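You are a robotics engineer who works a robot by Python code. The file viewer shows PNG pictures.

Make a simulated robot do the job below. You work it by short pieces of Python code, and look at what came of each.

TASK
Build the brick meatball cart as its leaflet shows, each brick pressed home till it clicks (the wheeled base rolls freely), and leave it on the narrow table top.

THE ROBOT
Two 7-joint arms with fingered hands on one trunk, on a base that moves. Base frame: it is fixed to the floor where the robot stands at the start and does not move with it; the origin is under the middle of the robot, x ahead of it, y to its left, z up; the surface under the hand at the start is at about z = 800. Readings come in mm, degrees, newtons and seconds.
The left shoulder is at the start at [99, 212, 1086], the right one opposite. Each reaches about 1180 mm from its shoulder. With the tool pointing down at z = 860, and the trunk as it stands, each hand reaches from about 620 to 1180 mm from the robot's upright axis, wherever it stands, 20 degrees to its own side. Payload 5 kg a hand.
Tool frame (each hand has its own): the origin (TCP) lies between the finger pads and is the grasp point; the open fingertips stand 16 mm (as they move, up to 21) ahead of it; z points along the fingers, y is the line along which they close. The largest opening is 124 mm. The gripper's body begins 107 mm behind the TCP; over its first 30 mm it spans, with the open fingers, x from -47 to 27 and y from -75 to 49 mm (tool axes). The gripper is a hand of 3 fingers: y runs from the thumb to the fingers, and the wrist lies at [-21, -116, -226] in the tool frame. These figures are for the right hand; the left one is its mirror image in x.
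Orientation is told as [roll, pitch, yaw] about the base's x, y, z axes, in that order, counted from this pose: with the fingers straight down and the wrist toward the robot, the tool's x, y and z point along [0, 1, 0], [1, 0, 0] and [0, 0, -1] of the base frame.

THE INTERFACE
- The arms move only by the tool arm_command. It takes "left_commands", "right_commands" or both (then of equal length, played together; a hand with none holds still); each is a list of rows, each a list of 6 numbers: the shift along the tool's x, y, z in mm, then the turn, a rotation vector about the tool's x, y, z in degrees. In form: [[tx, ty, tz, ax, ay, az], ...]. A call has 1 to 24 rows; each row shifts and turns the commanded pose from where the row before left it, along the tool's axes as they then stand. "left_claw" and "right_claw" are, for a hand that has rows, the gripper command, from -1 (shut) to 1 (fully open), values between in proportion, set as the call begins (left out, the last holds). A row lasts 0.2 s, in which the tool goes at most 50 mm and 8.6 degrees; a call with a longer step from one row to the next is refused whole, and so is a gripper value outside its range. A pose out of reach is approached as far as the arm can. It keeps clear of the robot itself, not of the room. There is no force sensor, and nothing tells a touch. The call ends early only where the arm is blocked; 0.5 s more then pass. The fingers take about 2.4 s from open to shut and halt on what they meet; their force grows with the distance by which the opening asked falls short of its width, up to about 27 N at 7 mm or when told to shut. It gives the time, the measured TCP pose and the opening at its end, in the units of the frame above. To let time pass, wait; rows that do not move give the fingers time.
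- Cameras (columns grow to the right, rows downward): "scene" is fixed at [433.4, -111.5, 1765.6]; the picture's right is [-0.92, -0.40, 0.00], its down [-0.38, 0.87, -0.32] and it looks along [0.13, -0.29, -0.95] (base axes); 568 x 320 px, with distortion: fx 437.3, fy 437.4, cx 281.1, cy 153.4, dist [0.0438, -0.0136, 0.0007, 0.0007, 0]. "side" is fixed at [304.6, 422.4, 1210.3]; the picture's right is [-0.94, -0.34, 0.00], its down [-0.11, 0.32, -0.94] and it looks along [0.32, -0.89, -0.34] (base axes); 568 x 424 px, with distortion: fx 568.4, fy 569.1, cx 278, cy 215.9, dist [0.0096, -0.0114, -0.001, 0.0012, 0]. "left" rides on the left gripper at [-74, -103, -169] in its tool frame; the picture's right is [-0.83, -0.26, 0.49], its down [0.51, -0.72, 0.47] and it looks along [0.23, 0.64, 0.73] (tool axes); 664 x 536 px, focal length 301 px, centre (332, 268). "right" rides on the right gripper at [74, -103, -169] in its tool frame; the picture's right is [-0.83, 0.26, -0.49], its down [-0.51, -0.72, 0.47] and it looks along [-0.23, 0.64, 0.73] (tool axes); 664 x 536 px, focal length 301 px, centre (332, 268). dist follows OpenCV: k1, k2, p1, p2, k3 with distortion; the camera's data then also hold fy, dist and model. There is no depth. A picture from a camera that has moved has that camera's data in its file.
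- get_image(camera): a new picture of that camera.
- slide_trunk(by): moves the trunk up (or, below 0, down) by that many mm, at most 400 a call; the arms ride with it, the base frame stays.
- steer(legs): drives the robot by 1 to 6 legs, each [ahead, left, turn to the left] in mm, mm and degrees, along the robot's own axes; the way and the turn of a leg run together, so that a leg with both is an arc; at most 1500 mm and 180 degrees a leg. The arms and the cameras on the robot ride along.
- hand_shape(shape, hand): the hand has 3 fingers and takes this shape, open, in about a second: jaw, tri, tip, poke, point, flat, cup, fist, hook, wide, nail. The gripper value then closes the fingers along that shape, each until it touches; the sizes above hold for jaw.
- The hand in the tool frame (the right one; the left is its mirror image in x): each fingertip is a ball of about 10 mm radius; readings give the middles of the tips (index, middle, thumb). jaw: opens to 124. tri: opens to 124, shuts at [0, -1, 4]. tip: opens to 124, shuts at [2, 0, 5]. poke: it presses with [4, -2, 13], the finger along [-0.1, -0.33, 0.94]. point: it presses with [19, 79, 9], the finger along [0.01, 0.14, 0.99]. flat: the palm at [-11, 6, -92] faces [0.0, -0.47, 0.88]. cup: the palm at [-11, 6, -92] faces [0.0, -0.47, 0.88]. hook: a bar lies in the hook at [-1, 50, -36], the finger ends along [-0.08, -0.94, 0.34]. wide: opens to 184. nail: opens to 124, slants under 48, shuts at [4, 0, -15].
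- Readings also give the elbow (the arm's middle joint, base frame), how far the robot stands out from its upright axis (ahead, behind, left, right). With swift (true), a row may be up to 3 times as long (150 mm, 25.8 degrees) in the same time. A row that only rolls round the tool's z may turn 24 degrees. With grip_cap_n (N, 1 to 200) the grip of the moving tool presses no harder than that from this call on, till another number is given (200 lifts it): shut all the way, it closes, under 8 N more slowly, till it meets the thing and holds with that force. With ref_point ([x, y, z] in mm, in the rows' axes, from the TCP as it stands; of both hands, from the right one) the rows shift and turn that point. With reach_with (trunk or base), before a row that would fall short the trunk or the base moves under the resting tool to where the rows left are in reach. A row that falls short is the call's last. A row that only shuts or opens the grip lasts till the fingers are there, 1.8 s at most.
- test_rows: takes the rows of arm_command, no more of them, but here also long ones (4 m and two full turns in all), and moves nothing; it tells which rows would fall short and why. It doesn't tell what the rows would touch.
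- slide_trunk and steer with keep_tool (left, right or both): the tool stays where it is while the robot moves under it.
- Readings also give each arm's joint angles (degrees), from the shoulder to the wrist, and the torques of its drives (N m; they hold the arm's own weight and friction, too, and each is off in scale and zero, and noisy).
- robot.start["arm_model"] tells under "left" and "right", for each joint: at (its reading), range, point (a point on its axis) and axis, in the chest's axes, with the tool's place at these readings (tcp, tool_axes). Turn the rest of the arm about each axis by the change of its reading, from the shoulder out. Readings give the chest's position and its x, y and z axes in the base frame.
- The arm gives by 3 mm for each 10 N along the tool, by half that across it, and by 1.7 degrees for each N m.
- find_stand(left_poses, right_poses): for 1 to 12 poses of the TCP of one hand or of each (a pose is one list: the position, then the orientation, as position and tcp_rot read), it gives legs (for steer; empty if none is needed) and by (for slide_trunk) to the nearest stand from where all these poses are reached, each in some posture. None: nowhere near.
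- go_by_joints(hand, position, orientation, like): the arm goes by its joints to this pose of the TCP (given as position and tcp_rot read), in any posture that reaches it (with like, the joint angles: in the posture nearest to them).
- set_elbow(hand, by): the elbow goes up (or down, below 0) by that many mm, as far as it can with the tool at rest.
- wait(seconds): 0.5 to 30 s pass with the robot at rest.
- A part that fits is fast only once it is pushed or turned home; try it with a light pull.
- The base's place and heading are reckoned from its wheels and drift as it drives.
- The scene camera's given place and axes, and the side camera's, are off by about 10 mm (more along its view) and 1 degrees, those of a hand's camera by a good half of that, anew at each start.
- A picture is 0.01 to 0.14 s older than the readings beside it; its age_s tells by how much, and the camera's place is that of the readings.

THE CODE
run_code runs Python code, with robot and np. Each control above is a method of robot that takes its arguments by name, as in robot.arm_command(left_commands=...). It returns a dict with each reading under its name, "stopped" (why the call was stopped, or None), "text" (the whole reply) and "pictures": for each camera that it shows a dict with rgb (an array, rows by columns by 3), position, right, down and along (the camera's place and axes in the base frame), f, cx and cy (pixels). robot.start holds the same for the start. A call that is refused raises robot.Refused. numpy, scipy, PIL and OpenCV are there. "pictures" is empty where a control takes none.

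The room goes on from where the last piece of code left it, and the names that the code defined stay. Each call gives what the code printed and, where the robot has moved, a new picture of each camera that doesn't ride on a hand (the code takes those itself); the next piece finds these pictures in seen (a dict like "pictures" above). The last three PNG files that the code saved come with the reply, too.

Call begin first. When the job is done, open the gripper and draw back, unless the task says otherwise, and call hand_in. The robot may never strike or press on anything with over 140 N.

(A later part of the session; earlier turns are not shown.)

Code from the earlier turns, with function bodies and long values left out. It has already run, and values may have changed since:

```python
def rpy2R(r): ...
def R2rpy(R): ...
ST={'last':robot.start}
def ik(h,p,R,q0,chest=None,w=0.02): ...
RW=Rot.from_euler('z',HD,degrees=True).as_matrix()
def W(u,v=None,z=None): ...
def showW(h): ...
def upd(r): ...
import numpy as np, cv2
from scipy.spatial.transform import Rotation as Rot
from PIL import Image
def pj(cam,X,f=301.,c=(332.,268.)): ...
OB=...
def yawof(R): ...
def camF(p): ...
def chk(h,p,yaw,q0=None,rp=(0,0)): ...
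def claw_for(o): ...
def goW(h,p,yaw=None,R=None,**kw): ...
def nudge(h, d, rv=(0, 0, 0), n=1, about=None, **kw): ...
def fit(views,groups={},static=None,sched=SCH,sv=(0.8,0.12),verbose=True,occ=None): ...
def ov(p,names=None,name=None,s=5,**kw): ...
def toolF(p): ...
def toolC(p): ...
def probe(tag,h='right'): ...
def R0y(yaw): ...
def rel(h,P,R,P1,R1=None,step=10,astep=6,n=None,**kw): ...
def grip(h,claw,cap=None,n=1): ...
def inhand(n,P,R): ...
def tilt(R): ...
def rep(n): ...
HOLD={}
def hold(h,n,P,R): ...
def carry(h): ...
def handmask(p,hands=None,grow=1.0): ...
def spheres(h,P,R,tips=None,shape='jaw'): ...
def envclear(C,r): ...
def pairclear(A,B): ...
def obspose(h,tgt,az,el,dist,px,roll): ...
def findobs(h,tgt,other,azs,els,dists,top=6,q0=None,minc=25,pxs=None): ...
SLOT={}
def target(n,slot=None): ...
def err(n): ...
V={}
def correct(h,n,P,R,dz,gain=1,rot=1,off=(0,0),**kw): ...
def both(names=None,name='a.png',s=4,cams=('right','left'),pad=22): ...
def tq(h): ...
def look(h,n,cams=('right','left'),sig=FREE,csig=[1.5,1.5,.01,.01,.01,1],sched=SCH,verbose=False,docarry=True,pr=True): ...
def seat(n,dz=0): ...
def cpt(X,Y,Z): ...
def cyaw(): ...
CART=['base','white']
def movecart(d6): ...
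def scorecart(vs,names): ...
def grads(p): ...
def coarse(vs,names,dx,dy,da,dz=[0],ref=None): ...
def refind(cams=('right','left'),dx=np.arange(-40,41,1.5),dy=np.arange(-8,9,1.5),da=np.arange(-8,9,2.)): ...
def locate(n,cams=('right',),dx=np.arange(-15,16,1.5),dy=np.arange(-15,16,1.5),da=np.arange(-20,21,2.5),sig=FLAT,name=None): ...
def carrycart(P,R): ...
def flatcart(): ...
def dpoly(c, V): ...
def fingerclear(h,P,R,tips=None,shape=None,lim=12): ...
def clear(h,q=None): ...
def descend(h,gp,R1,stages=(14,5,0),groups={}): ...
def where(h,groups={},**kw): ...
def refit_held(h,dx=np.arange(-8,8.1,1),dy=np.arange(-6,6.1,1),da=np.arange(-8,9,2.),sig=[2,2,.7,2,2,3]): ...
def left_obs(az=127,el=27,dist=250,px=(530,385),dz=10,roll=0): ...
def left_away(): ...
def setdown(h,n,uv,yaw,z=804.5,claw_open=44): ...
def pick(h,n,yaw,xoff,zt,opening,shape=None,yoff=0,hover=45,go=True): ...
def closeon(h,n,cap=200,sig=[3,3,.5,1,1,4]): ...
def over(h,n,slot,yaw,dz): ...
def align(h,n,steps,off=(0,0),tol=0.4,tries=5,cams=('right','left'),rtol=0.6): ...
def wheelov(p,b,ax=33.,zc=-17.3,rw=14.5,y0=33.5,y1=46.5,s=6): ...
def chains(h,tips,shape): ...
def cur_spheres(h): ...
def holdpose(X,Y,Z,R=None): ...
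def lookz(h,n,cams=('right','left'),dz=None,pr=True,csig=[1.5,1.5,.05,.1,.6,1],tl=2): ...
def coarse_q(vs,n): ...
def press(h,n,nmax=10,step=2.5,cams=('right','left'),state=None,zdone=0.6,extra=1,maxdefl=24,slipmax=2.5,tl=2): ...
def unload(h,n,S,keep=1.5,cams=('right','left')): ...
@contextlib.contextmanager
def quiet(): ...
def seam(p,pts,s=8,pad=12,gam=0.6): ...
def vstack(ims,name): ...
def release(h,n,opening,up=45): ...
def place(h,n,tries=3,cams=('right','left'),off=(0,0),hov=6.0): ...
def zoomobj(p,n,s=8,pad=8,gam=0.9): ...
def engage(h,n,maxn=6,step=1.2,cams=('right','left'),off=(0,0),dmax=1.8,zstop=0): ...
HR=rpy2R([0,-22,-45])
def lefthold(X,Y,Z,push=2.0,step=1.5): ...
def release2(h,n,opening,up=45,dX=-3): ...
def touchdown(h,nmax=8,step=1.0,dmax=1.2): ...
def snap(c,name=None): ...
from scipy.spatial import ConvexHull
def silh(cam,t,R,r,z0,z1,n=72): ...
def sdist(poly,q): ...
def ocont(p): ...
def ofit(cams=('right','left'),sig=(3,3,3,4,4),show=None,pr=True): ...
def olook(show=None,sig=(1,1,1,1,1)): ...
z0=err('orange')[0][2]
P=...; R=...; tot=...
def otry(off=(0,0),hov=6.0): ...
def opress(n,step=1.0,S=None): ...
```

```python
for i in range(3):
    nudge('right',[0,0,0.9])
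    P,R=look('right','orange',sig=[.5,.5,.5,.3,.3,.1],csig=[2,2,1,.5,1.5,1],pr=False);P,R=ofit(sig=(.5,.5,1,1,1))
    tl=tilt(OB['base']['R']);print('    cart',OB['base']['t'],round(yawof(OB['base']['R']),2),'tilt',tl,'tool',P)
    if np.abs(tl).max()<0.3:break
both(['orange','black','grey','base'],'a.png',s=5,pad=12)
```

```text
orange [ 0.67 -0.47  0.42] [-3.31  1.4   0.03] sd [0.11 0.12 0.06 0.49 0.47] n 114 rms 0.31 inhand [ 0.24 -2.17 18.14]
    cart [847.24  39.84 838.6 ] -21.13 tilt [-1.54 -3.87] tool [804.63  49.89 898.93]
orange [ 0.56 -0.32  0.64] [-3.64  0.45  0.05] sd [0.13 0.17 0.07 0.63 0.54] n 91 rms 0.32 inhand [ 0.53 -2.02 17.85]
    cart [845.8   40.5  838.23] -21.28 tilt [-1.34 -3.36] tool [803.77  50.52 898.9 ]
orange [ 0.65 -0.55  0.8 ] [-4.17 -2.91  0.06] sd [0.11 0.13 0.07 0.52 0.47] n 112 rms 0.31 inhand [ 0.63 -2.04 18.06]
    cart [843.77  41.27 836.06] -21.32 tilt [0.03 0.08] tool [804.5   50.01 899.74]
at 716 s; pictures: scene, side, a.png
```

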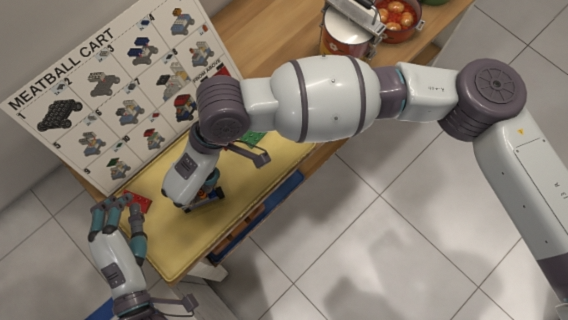

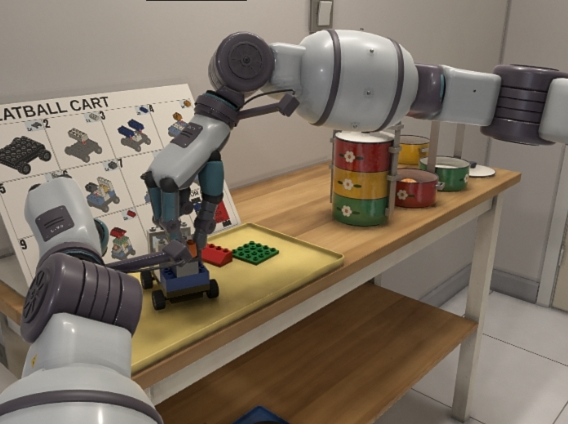

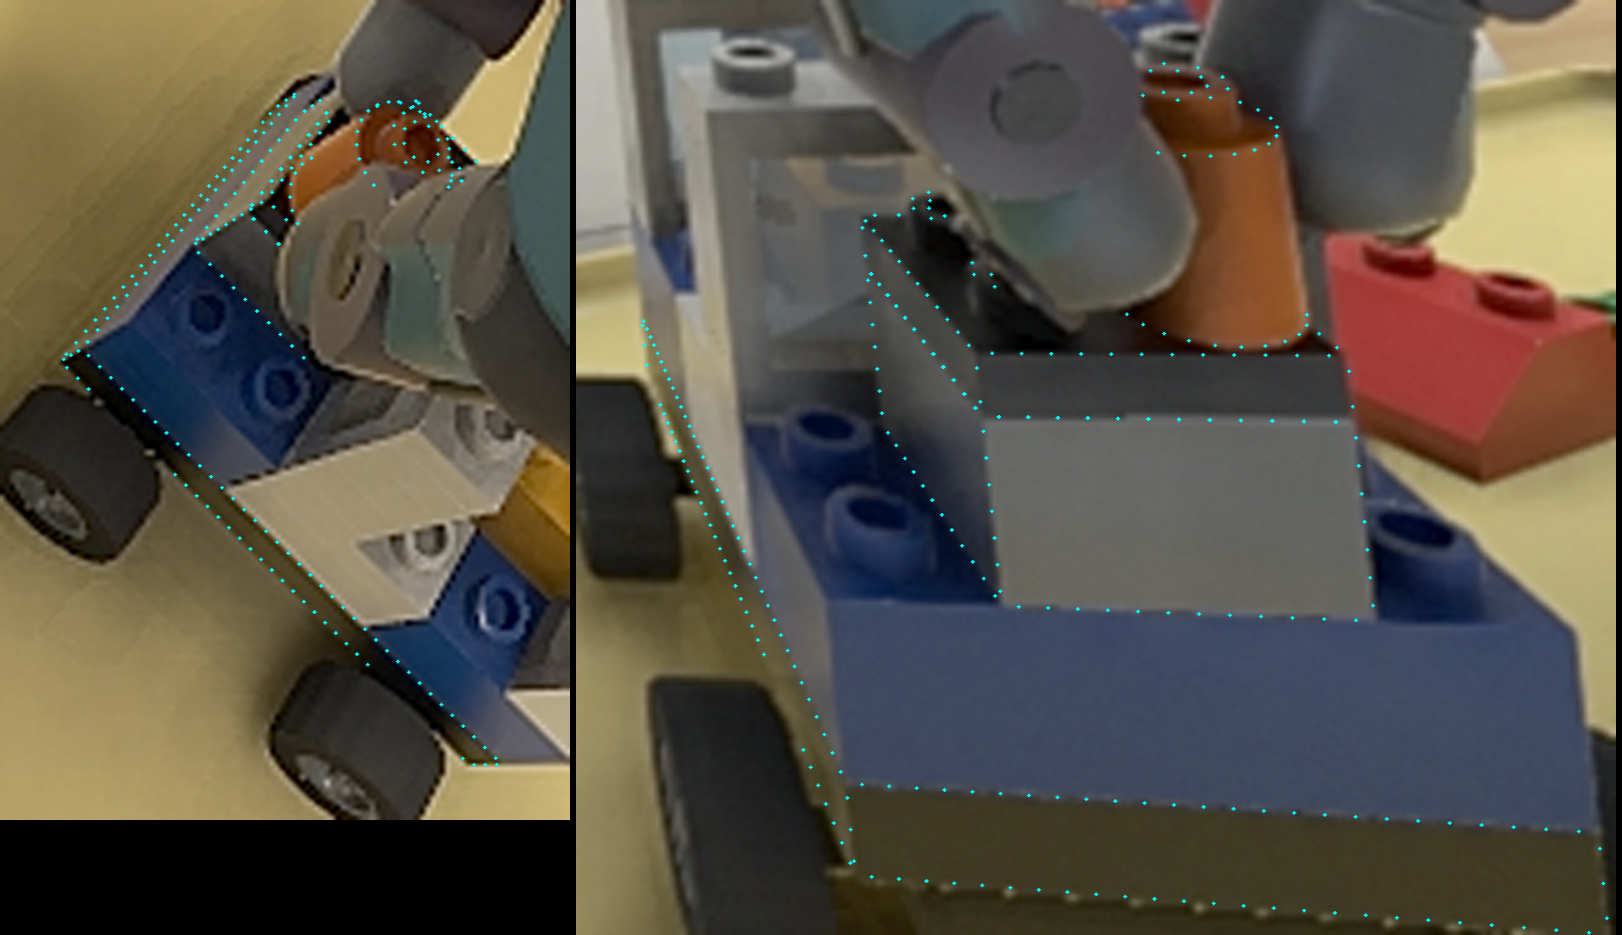

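```python
grip('right',claw_for(30),200,2);HOLD.pop('right');nudge('right',[0,0,50],n=5)
flatcart();refind(dx=np.arange(-9,10,1.5),dy=np.arange(-3,4,1.5),da=[-2,0,2]);flatcart();seat('orange',0.7)
P,R=look('right','orange',docarry=False,sig=[.3,.3,1,3,3,.1]);ofit(show='b.png',sig=(.3,.3,1,3,3));flatcart()
both(['orange','black','grey','base'],'a.png',s=5,pad=12)
```

```text
grip 31.4 [[1.5, 25.1, 4.4], [-13.2, -3.9, -56.8], [-0.3, -25.9, 2.9]]
 coarse base [1.5 0.  0.  0. ] 11490.0 4384.0
orange err [0.24 0.06 0.63] rot [-0.91 -1.08  0.  ] sd 0.22,0.75 | cart [844.76  40.86 836.3 ] -21.36 tool [804.25  49.39 949.1 ]
orange [-0.15  0.18  0.55] [-0.11  1.5  -0.01] sd [0.08 0.08 0.06 0.47 0.47] n 183 rms 0.33 inhand 
at 719 s; pictures: scene, side, b.png, a.png
```

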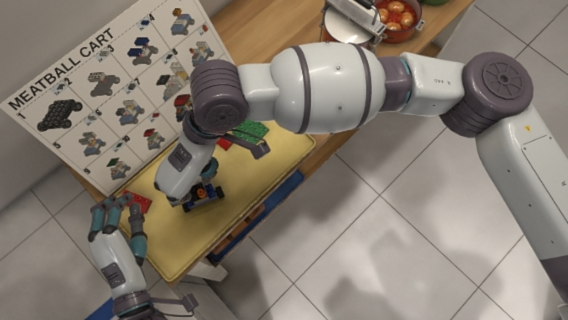

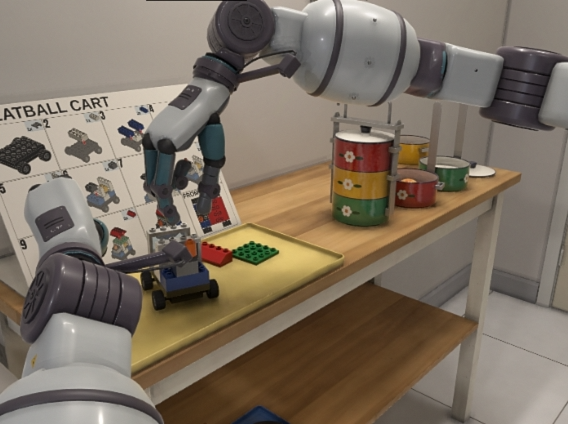

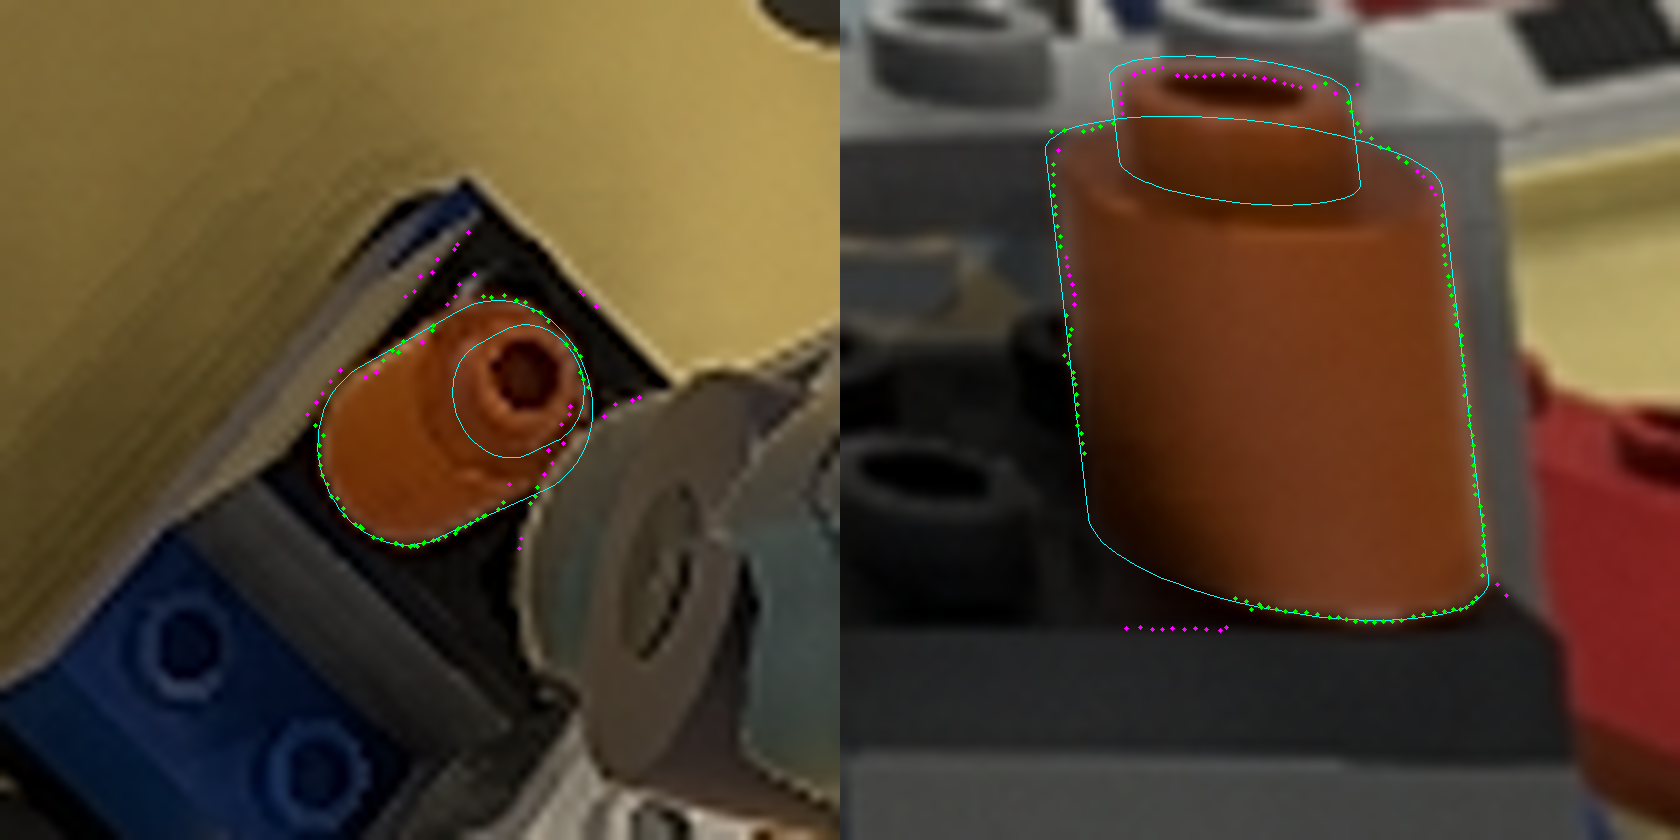

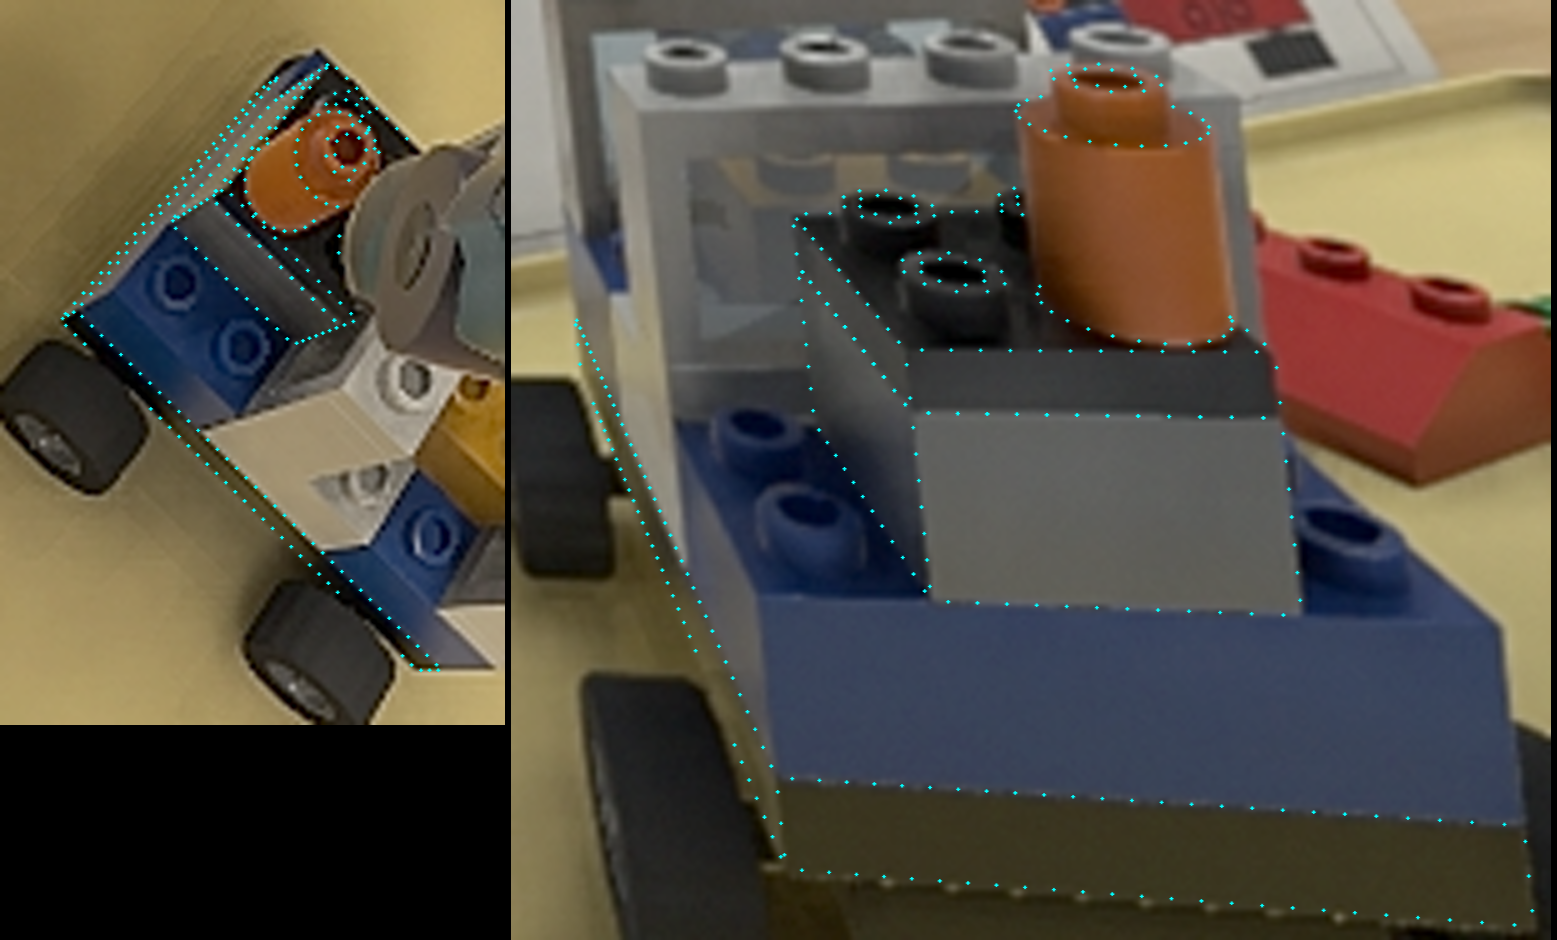

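```python
SLOT['orange']='orange'
Rr=R0y(cyaw());Pr=cpt(40,0,19.2+26)
A=spheres('right',Pr,Rr,tips=[[0,41,5],[-12,-4,-60],[0,-40,3]],shape='tip')
tipsL=[[-4,-2,4],[12,-4,-60],[-22,-5,-35]]
for rp in ([0,-22,-45],[0,-15,-45],[0,-22,-35],[0,-30,-45],[0,-22,-60],[0,-10,-45]):
    Rl=rpy2R(rp);hp=cpt(-40,-8,68.2+9)-Rl@np.array(tipsL[0])
    B=spheres('left',hp,Rl,tips=tipsL,shape='poke');print(rp,round(pairclear(A,B),1));chk('left',hp.round(),rp[2],rp=rp[:2])
```

```text
[0, -22, -45] 24.6
left [808.  51. 918.] -45 [ 98.  44. -54. 109.  64. -53.  13.] err 0.0 margin 35 elb [424. 526. 936.] [516. 162.]
[0, -15, -45] 19.2
left [808.  50. 918.] -45 [103.  43. -57. 107.  67. -60.  13.] err 0.0 margin 37 elb [445. 514. 958.] [501. 163.]
[0, -22, -35] 25.4
left [807.  51. 918.] -35 [ 92.  40. -47. 113.  49. -62.  24.] err 0.0 margin 31 elb [425. 502. 895.] [501. 165.]
[0, -30, -45] 31.2
left [807.  51. 918.] -45 [ 91.  45. -48. 112.  60. -46.  12.] err 0.0 margin 32 elb [400. 531. 901.] [531. 138.]
[0, -22, -60] 22.9
left [808.  50. 918.] -60 [ 96.  42. -49. 102.  83. -55. -13.] err 0.0 margin 42 elb [431. 510. 920.] [532. 121.]
[0, -10, -45] 16.2
left [808.  50. 918.] -45 [101.  39. -52. 104.  67. -69.  11.] err 0.0 margin 40 elb [459. 488. 942.] [489. 153.]
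at 719 s; pictures: none, as the robot has not moved
```

```python
CART.append('orange');seat('orange',0.5)
yw=cyaw();gp=cpt(40,-2.0,19.2+24)
goW('right',gp+[0,0,70],yw,claw=claw_for(84));grip('right',claw_for(84),200,2)
fingerclear('right',gp,R0y(yw))
P,R=descend('right',gp,R0y(yw),stages=(35,12,0))
grip('right',-1,4,3);grip('right',-1,14,2)
P,R=look('right',None);print(OB['base']['R'].T@(P-OB['base']['t']))
goW('left',[835,175,965]);upd(robot.hand_shape(shape='poke',hand='left'));print(ST['last']['left_fingertips'],ST['last']['left_opening'])
hp=holdpose(-40,-8,68.2+9.5)
goW('left',hp+[-10,55,45],R=HR);print(pairclear(cur_spheres('left'),cur_spheres('right')))
goW('left',hp+[-3,3,22],R=HR);print(pairclear(cur_spheres('left'),cur_spheres('right')));showW('left')
P,R=look('right',None)
both(CART,'a.png',s=4)
```

```text
grip 85.4 [[-0.3, 51.8, 4.5], [-13.2, -3.9, -56.8], [0.0, -52.9, 3.7]]
  clear: thumb0:floor 60.3 | index0:win1 8.0,floor 60.5 | index1:win1 12.0 | middle0:floor 121.8
 at [881.87  24.07 879.53] [-0.01 -0.04 68.76] want [881.29  24.42 879.5 ] [ 93. 157.]
 grip 59.9 [[-0.8, 40.4, 5.2], [-13.1, -4.8, -64.0], [0.2, -40.7, 4.5]]
 grip 57.9 [[-0.2, 40.6, 5.7], [-13.0, -2.8, -69.7], [0.1, -37.7, 4.2]]
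cart [844.24  40.57 836.3 ] -21.72 tool [882.16  24.08 878.7 ]
[41.33 -1.29 42.4 ]
[[-3.1, 13.7, 6.5], [13.1, -3.3, -53.4], [-50.8, 44.8, -37.9]] 0.2
56.740269003861385
33.1853261790301
left t 731.9 W [790.55  64.05 937.6 ] [ -0.2 -22.  -44.8] open 0.2 q [102, 48, -57, 112, 67, -52, 16] elb [418. 550. 966.]
cart [844.14  40.7  836.3 ] -21.43 tool [882.06  24.27 878.81]
at 732 s; pictures: scene, side, a.png
```

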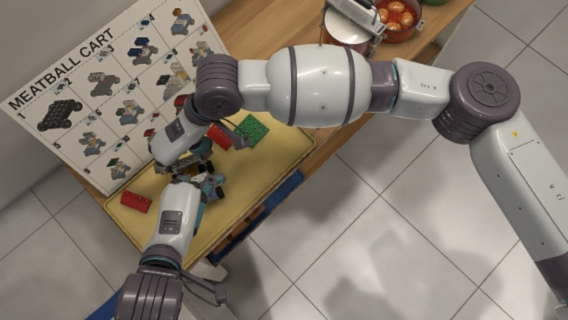

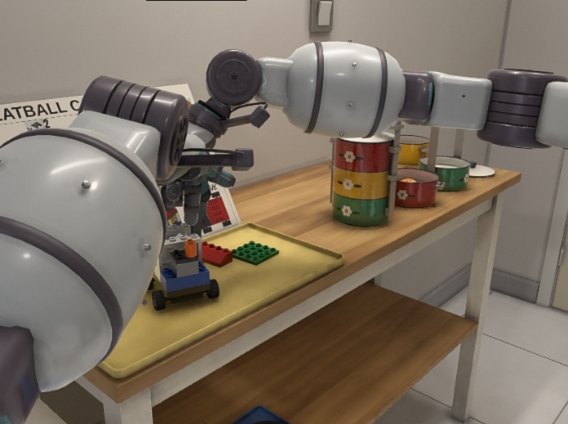

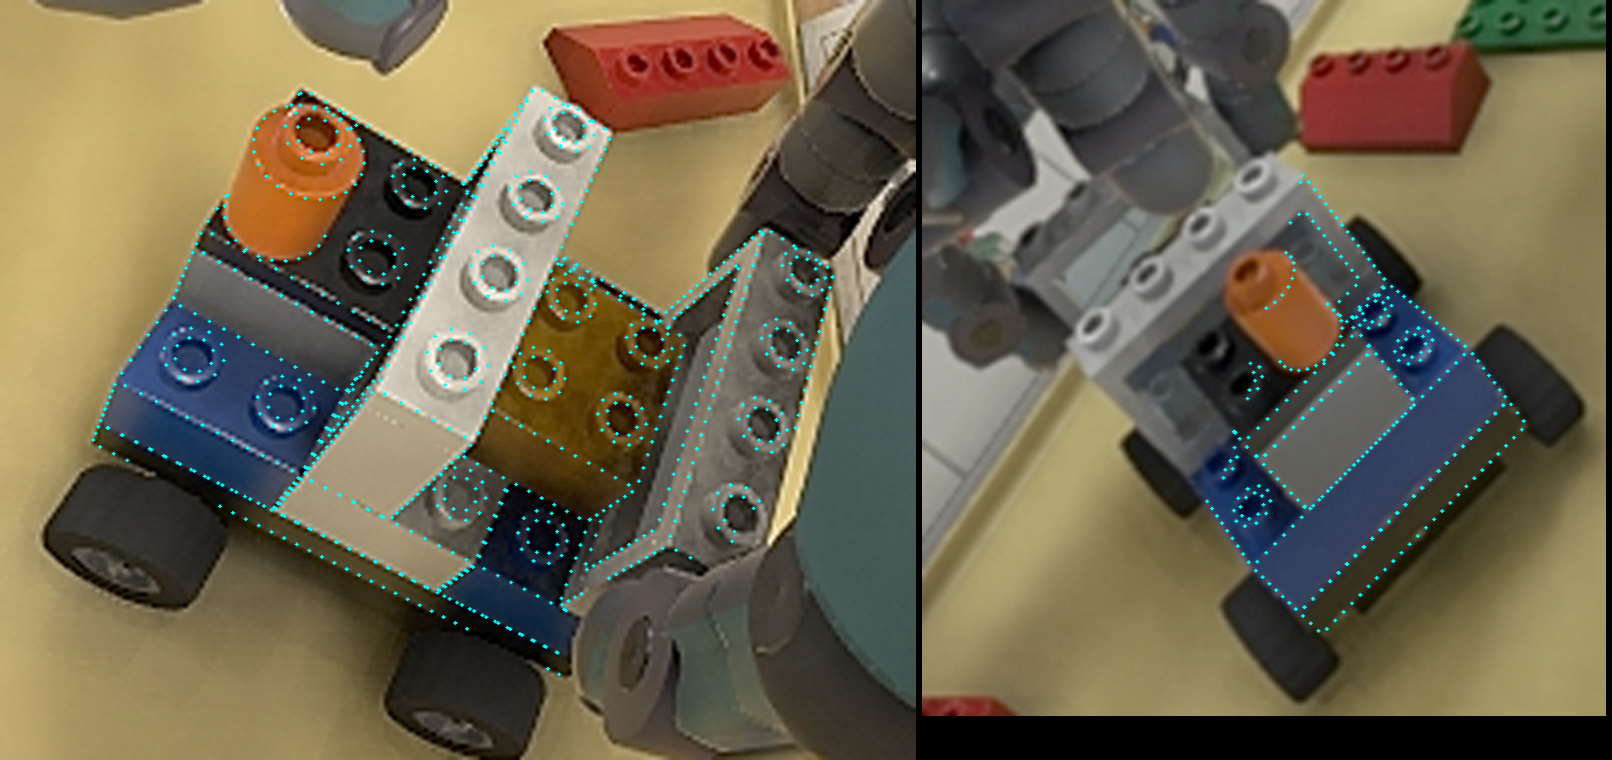

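```python
def ballview(name='a.png',s=7,pad=45):
    Pl,Rl=toolF(V['left']);c=Pl+Rl@np.array(ST['last']['left_fingertips'][0]);ims=[]
    print('ball in cart',OB['base']['R'].T@(c-OB['base']['t']))
    for k in('right','left'):
        cam=camF(V[k]);tg=cpt(-40,-8,68.2);u0=(pj(cam,tg[None])[0]-pad).astype(int).clip(0,[664-2*pad,536-2*pad])
        im=cv2.resize(V[k]['rgb'][u0[1]:u0[1]+2*pad,u0[0]:u0[0]+2*pad],None,fx=s,fy=s,interpolation=cv2.INTER_CUBIC).copy()
        d=np.random.default_rng(0).normal(size=(1500,3));d/=np.linalg.norm(d,axis=1)[:,None];uv=pj(cam,c+9*d);uv=uv[ConvexHull(uv).vertices]
        f=lambda q:((q-u0+.5)*s).astype(np.int32)
        cv2.polylines(im,[f(uv)],True,(0,255,255),1);cv2.polylines(im,[f(pj(cam,np.array([tg,tg+[0,0,25]])))],False,(0,255,0),1);cv2.circle(im,tuple(map(int,f(pj(cam,c[None]))[0])),3,(255,0,255),-1)
        ims.append(im)
    Image.fromarray(np.hstack(ims)).save(name)
Pl,Rl=toolF(V['left']);hp=holdpose(-40,-8,68.2+9.5,Rl)
rel('left',Pl,Rl,hp+[0,0,5],step=6)
P,R=look('right',None);ballview()
```

```text
cart [844.26  40.57 836.3 ] -21.50 tool [882.18  24.12 878.67]
ball in cart [-38.97  -6.92  82.29]
at 733 s; pictures: scene, side, a.png
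```

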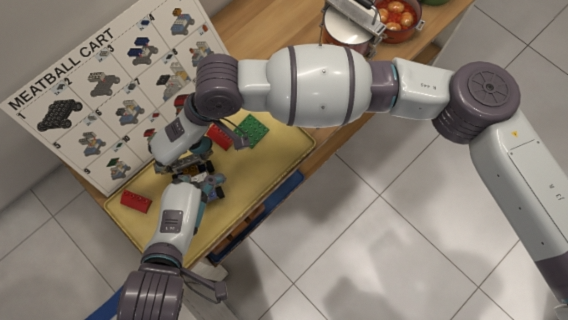

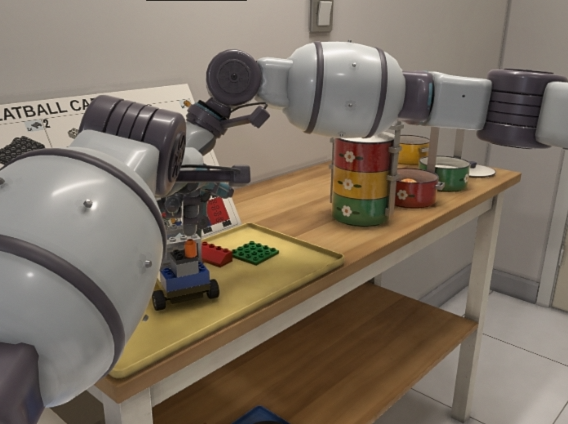

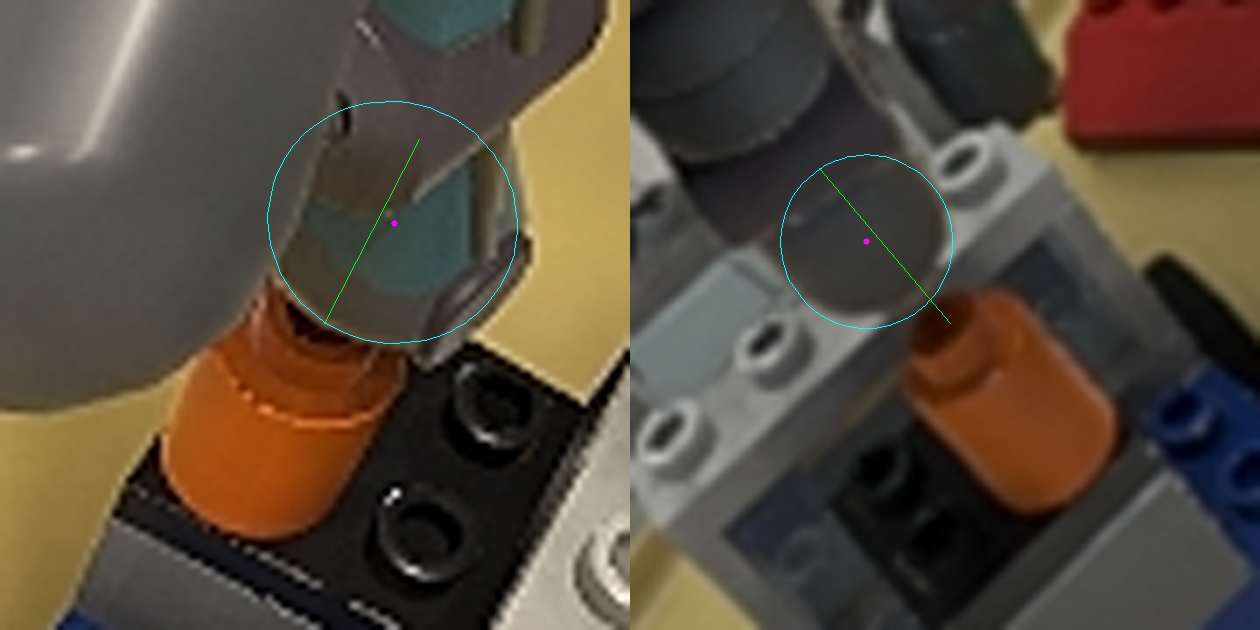

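```python
Pl,Rl=toolF(V['left']);hp=holdpose(-40,-8,78.5,Rl)
rel('left',Pl,Rl,hp,step=6);P,R=look('right',None,pr=False);ballview()
CART.remove('orange');Pl,Rl=toolF(V['left']);z0=Pl[2];tot=0;t0=tq('left')
for i in range(8):
    c=OB['base']['R'].T@(Pl+Rl@np.array(ST['last']['left_fingertips'][0])-OB['base']['t'])
    dd=OB['base']['R']@np.r_[([-40,-8]-c[:2])*0.5*(i==0),0]
    nudge('left',dd+[0,0,-1.2]);tot+=1.2
    P,R=look('right','orange',docarry=False,sig=[.1,.1,1,1,1,.1],csig=[1.5,1.5,.05,.3,.6,1],pr=False)
    Pl,Rl=toolF(V['left']);c=OB['base']['R'].T@(Pl+Rl@np.array(ST['last']['left_fingertips'][0])-OB['base']['t']);d=tot-(z0-Pl[2])
    print('orange',*err('orange'),'ball',c,'defl',round(d,1),'tip',ST['last']['left_fingertips'][0],'tilt',tilt(OB['base']['R']),'dtq',(tq('left')-t0)[:4].round(1))
    if d>4.2 or np.abs(tilt(OB['base']['R'])).max()>1.2 or np.abs(c[:2]-[-40,-8]).max()>2.5:break
ballview()
```

```text
ball in cart [-39.    -7.94  78.11]
orange [-0.06  0.16  0.86] [-0.62 -0.28  0.  ] ball [-39.99  -8.5   78.45] defl 0.3 tip [-2.3, 14.8, 7.3] tilt [0.07 0.14] dtq [-0.7  0.8  0.3 -0.4]
orange [0.12 0.12 1.14] [-0.69 -0.66  0.  ] ball [-40.09  -7.94  77.36] defl 0.3 tip [-1.9, 14.0, 6.9] tilt [-0.01  0.05] dtq [-1.   0.9  0.3 -0.1]
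orange [0.87 0.19 0.95] [-0.95 -0.62  0.  ] ball [-44.79  -7.41  76.  ] defl 1.5 tip [-3.3, 8.4, 6.4] tilt [-0.1 -0.3] dtq [-2.9  0.8 -1.2 -0.4]
ball in cart [-44.79  -7.41  76.  ]
at 737 s; pictures: scene, side, a.png
```

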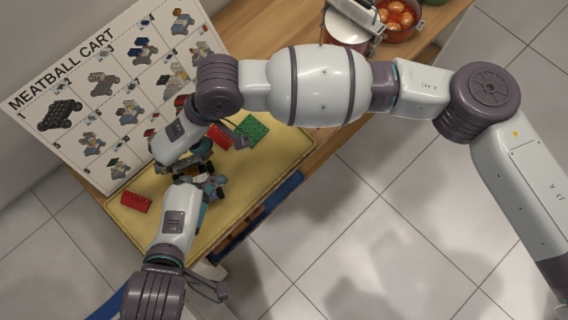

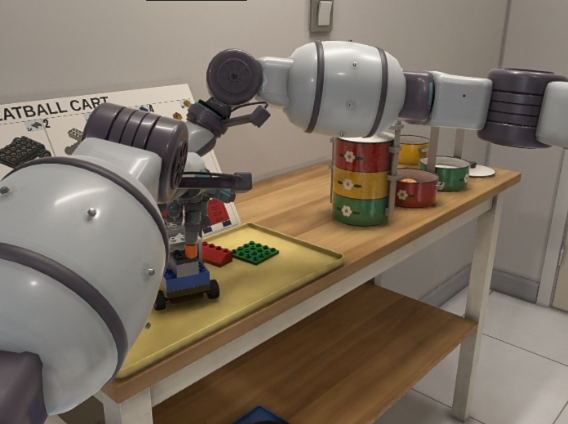

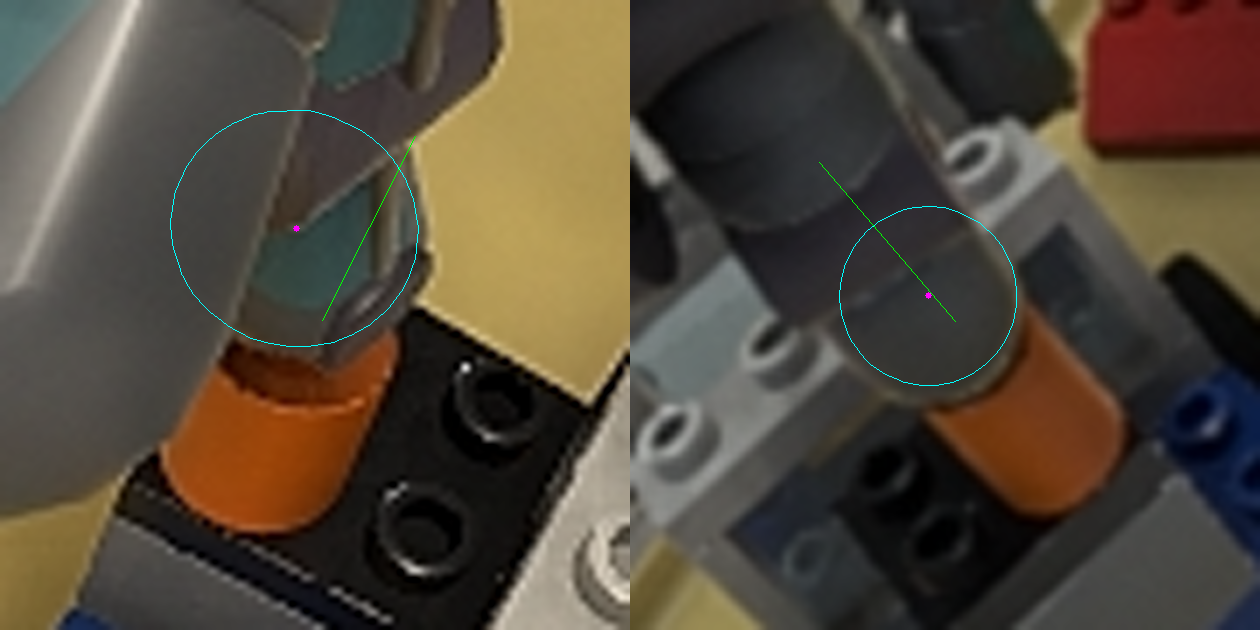

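```python
nudge('left',[0,0,22],n=4);print(ST['last']['left_fingertips'])
grip('left',-1,200,3);grip('left',-1,200,3)
P,R=look('right','orange',docarry=False,sig=[.1,.1,1,1,1,.1]);ballview(pad=70,s=5)
print(pairclear(cur_spheres('left'),cur_spheres('right')))
```

```text
[[-3.0, 9.9, 7.0], [12.6, -3.9, -55.6], [-51.6, 44.9, -37.2]]
 grip 0.2 [[-2.9, 10.3, 6.4], [12.6, -3.9, -55.6], [-51.6, 44.9, -37.2]]
 grip 0.2 [[-2.9, 10.3, 6.4], [12.6, -3.9, -55.6], [-50.2, 43.5, -35.9]]
orange err [-0.18 -0.24  1.07] rot [-0.77 -1.25 -0.  ] sd 0.35,0.70 | cart [844.46  40.34 836.39] -22.31 tool [881.89  23.88 878.92]
ball in cart [-43.99  -8.06  96.21]
34.14415383995332
at 741 s; pictures: scene, side, a.png
```

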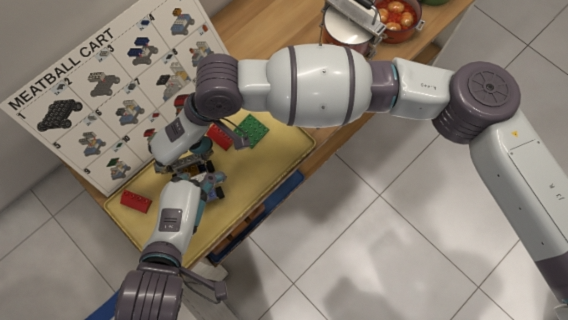

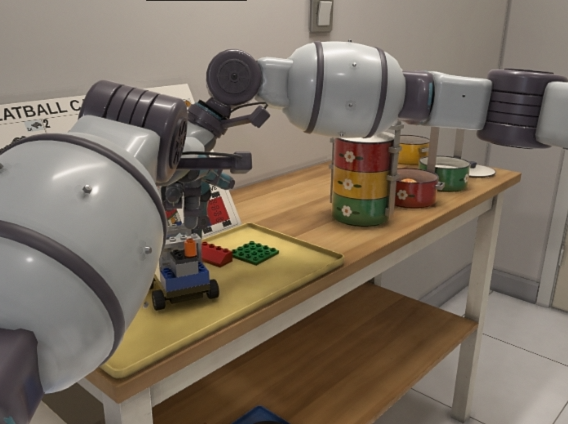

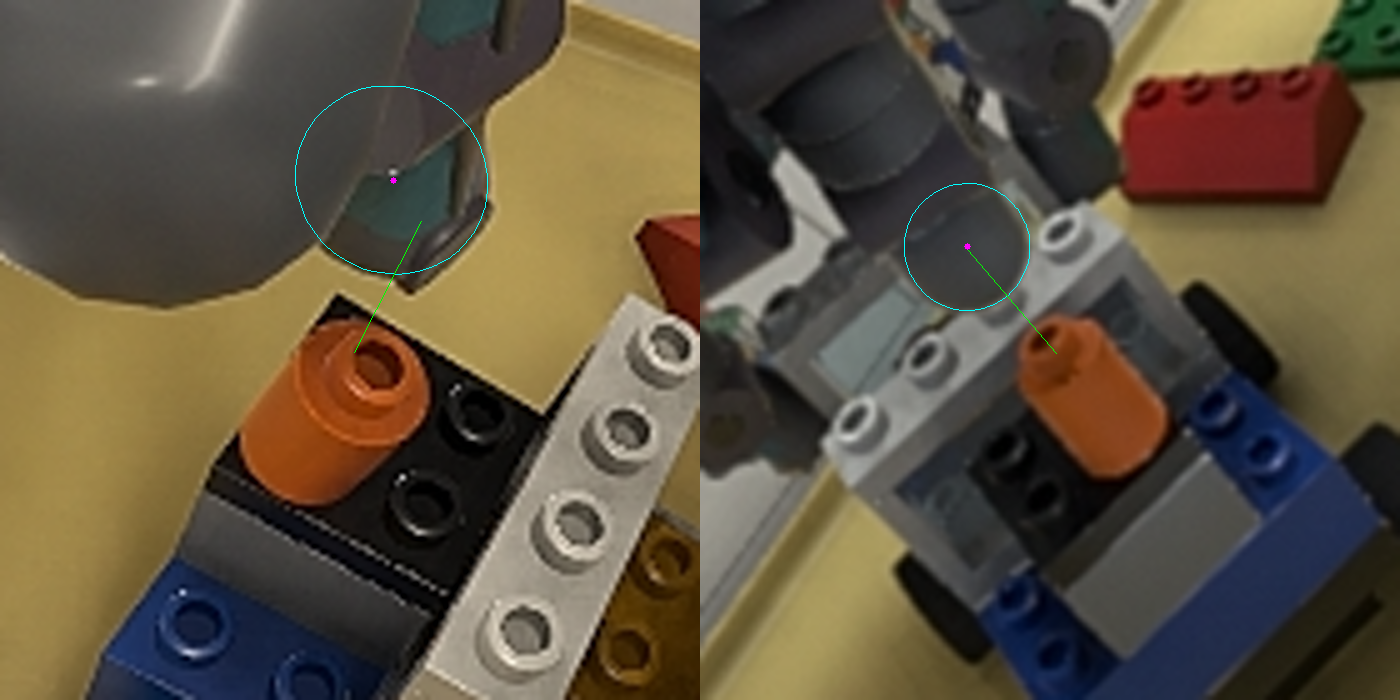

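```python
for i in range(3):P,R=look('right','orange',docarry=False,sig=[1,1,2,6,6,.1])
ofit(show='b.png',sig=(1,1,2,6,6))
A=cur_spheres('right');tipsL=[[-2.8,14.5,5.5],[13,-4,-62],[0.4,-16.5,3.1]]
for rp in ([0,0,-81],[-12,0,-81],[12,0,-81],[-20,0,-81],[20,0,-81],[0,-10,-75],[15,-8,-85],[-15,-8,-85]):
    Rl=rpy2R([0,0,rp[2]]);Rl=Rl@Rot.from_rotvec([0,np.radians(rp[0]),0]).as_matrix()@Rot.from_rotvec([np.radians(rp[1]),0,0]).as_matrix()
    hp=cpt(-40,-8,44.8+16.5)-Rl@np.array([-1,-1,4.3])
    B=spheres('left',hp,Rl,tips=tipsL,shape='tip');print(rp,R2rpy(Rl),round(pairclear(A,B),1),'zaxis in cart',OB['base']['R'].T@Rl[:,2])
    q,e,m=ik('left',W(hp),RW@Rl,ST['last']['left_joint angles']);print('    ',q.round(),round(e,1),round(m));fingerclear('left',hp,Rl,tips=tipsL,shape='tip',lim=6)
```

```text
orange err [0.03 0.18 0.81] rot [ 1.8  -4.13 -0.08] sd 0.39,1.09 | cart [844.44  40.35 836.39] -22.31 tool [881.87  23.9  878.93]
orange err [0.07 0.29 0.8 ] rot [ 1.94 -4.83 -0.1 ] sd 0.40,1.12 | cart [844.44  40.35 836.4 ] -22.31 tool [881.88  23.9  878.93]
orange err [0.1  0.36 0.76] rot [ 2.4  -5.02 -0.11] sd 0.40,1.18 | cart [844.45  40.35 836.4 ] -22.31 tool [881.88  23.89 878.94]
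orange [0.16 0.06 1.78] [-0.26  6.13 -0.16] sd [0.1  0.1  0.1  0.47 0.46] n 148 rms 0.4 inhand 
[0, 0, -81] [  0.   0. -81.] 9.4 zaxis in cart [-0.01 -0.   -1.  ]
     [114.  35. -66.  87.  98. -75. -32.] 0.0 40
  clear: thumb0:black 2.9,orange -2.2,floor 83.2 | thumb1:orange 4.4 | index0:black 5.9,orange -2.4,floor 81.8 | index1:orange 2.3 | middle0:floor 149.3
[-12, 0, -81] [-12.   0. -81.] -13.0 zaxis in cart [-0.18 -0.11 -0.98]
     [115.  31. -67.  78. 107. -81. -33.] 0.0 34
  clear: thumb0:black 2.5,orange -2.3,floor 82.9 | thumb1:orange 4.3 | index0:orange -2.3,floor 82.2 | index1:orange 2.0 | middle0:floor 144.9
[12, 0, -81] [ 12.   0. -81.] 23.9 zaxis in cart [ 0.17  0.11 -0.98]
     [112.  38. -65.  96.  88. -69. -31.] 0.0 46
  clear: thumb0:black 3.2,orange -2.2,floor 83.4 | thumb1:orange 4.7 | index0:black 5.6,orange -2.4,floor 81.4 | index1:orange 2.4 | middle0:floor 150.7
[-20, 0, -81] [-20.   0. -81.] -26.4 zaxis in cart [-0.3  -0.18 -0.94]
     [115.  29. -67.  71. 112. -85. -33.] 0.0 30
  clear: thumb0:black 2.2,orange -2.3,floor 82.6 | thumb1:orange 4.3 | index0:orange -2.3,floor 82.5 | index1:orange 1.9 | middle0:floor 140.5
[20, 0, -81] [ 20.   0. -81.] 27.3 zaxis in cart [ 0.29  0.18 -0.94]
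     [110.  39. -64. 101.  80. -66. -30.] 0.0 43
  clear: thumb0:black 3.4,orange -2.2,floor 83.6 | thumb1:orange 4.8 | index0:black 5.5,orange -2.4,floor 81.2 | index1:orange 2.5 | middle0:floor 150.1
[0, -10, -75] [ -0. -10. -75.] 17.6 zaxis in cart [ 0.1  -0.14 -0.99]
     [106.  38. -57.  92.  96. -68. -29.] 0.0 47
  clear: thumb0:black 0.8,orange -2.2,floor 80.5 | thumb1:orange 5.2 | index0:orange -2.7,floor 84.5 | index1:orange 2.2 | middle0:floor 147.8
[15, -8, -85] [ 15.14  -7.73 -87.08] 33.6 zaxis in cart [ 0.29 -0.01 -0.96]
     [106.  39. -58.  97.  91. -66. -41.] 0.0 47
  clear: thumb0:black 0.9,orange -2.4,floor 81.4 | thumb1:orange 4.8 | index0:orange -2.3,floor 83.4 | index1:orange 2.5 | middle0:floor 149.6
[-15, -8, -85] [-15.14  -7.73 -82.92] -10.3 zaxis in cart [-0.17 -0.24 -0.96]
     [110.  31. -61.  75. 111. -82. -38.] 0.0 33
  clear: thumb0:black 0.2,orange -2.4,floor 80.7 | thumb1:orange 4.6 | index0:orange -2.4,floor 84.4 | index1:orange 2.2 | middle0:floor 142.4
at 741 s; pictures: b.png
```

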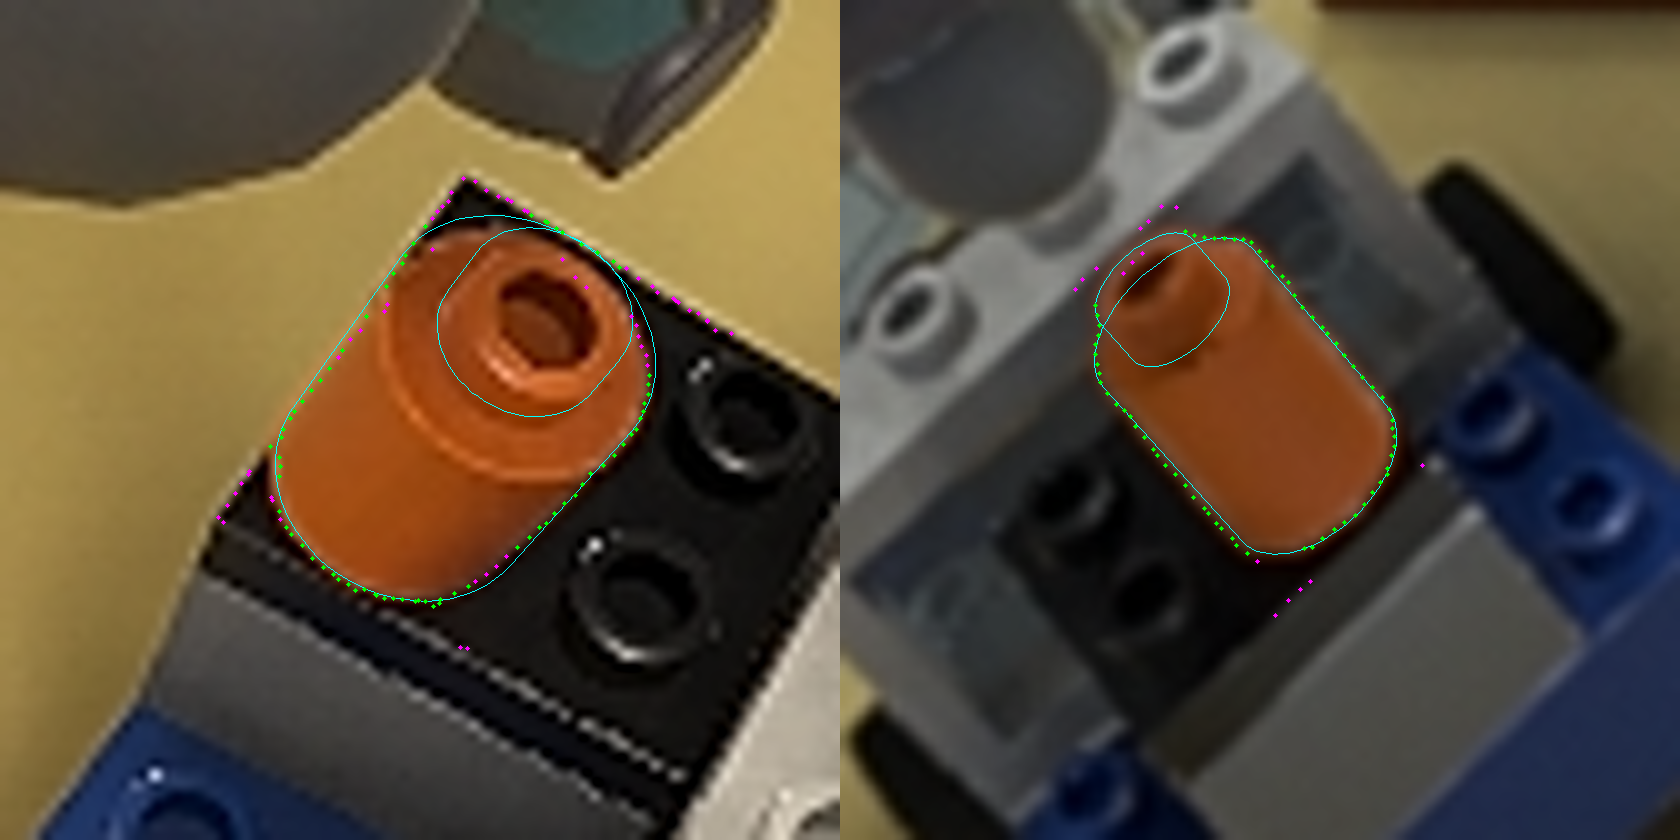

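```python
nudge('left',[-30,60,45],n=5)
RL=rpy2R([12,0,-81]);hp=cpt(-38,-8,44.8+17)-RL@np.array([-1,-1,4.3])
goW('left',hp+[-45,60,65],R=RL);print(pairclear(cur_spheres('left'),cur_spheres('right')))
upd(robot.hand_shape(shape='tip',hand='left'));grip('left',claw_for(30),200,2);grip('left',claw_for(30),200,1)
goW('left',hp+[-8,5,42],R=RL);print(pairclear(cur_spheres('left'),cur_spheres('right')));showW('left')
o=dict(OB['orange']);P,R=look('right',None);ofit(sig=(.5,.5,1,3,3))
both(CART+['orange'],'a.png',s=4)
```

```text
76.39716900917531
 grip 27.0 [[-1.1, 24.2, 5.4], [12.6, -3.8, -56.5], [-0.3, -24.7, 4.6]]
 grip 27.6 [[-1.1, 24.2, 5.4], [12.6, -3.8, -56.5], [-0.3, -26.4, 4.1]]
17.36837707412971
left t 749.3 W [799.34  51.91 944.9 ] [ 11.9   0.1 -81.3] open 27.7 q [114, 38, -62, 97, 89, -73, -30] elb [ 488.  480. 1019.]
cart [844.57  39.49 836.4 ] -20.70 tool [882.27  24.24 878.71]
orange [ 0.33 -0.09  1.6 ] [-0.82  1.05 -0.  ] sd [0.09 0.13 0.15 0.88 0.67] n 118 rms 0.36 inhand
at 749 s; pictures: scene, side, a.png
```

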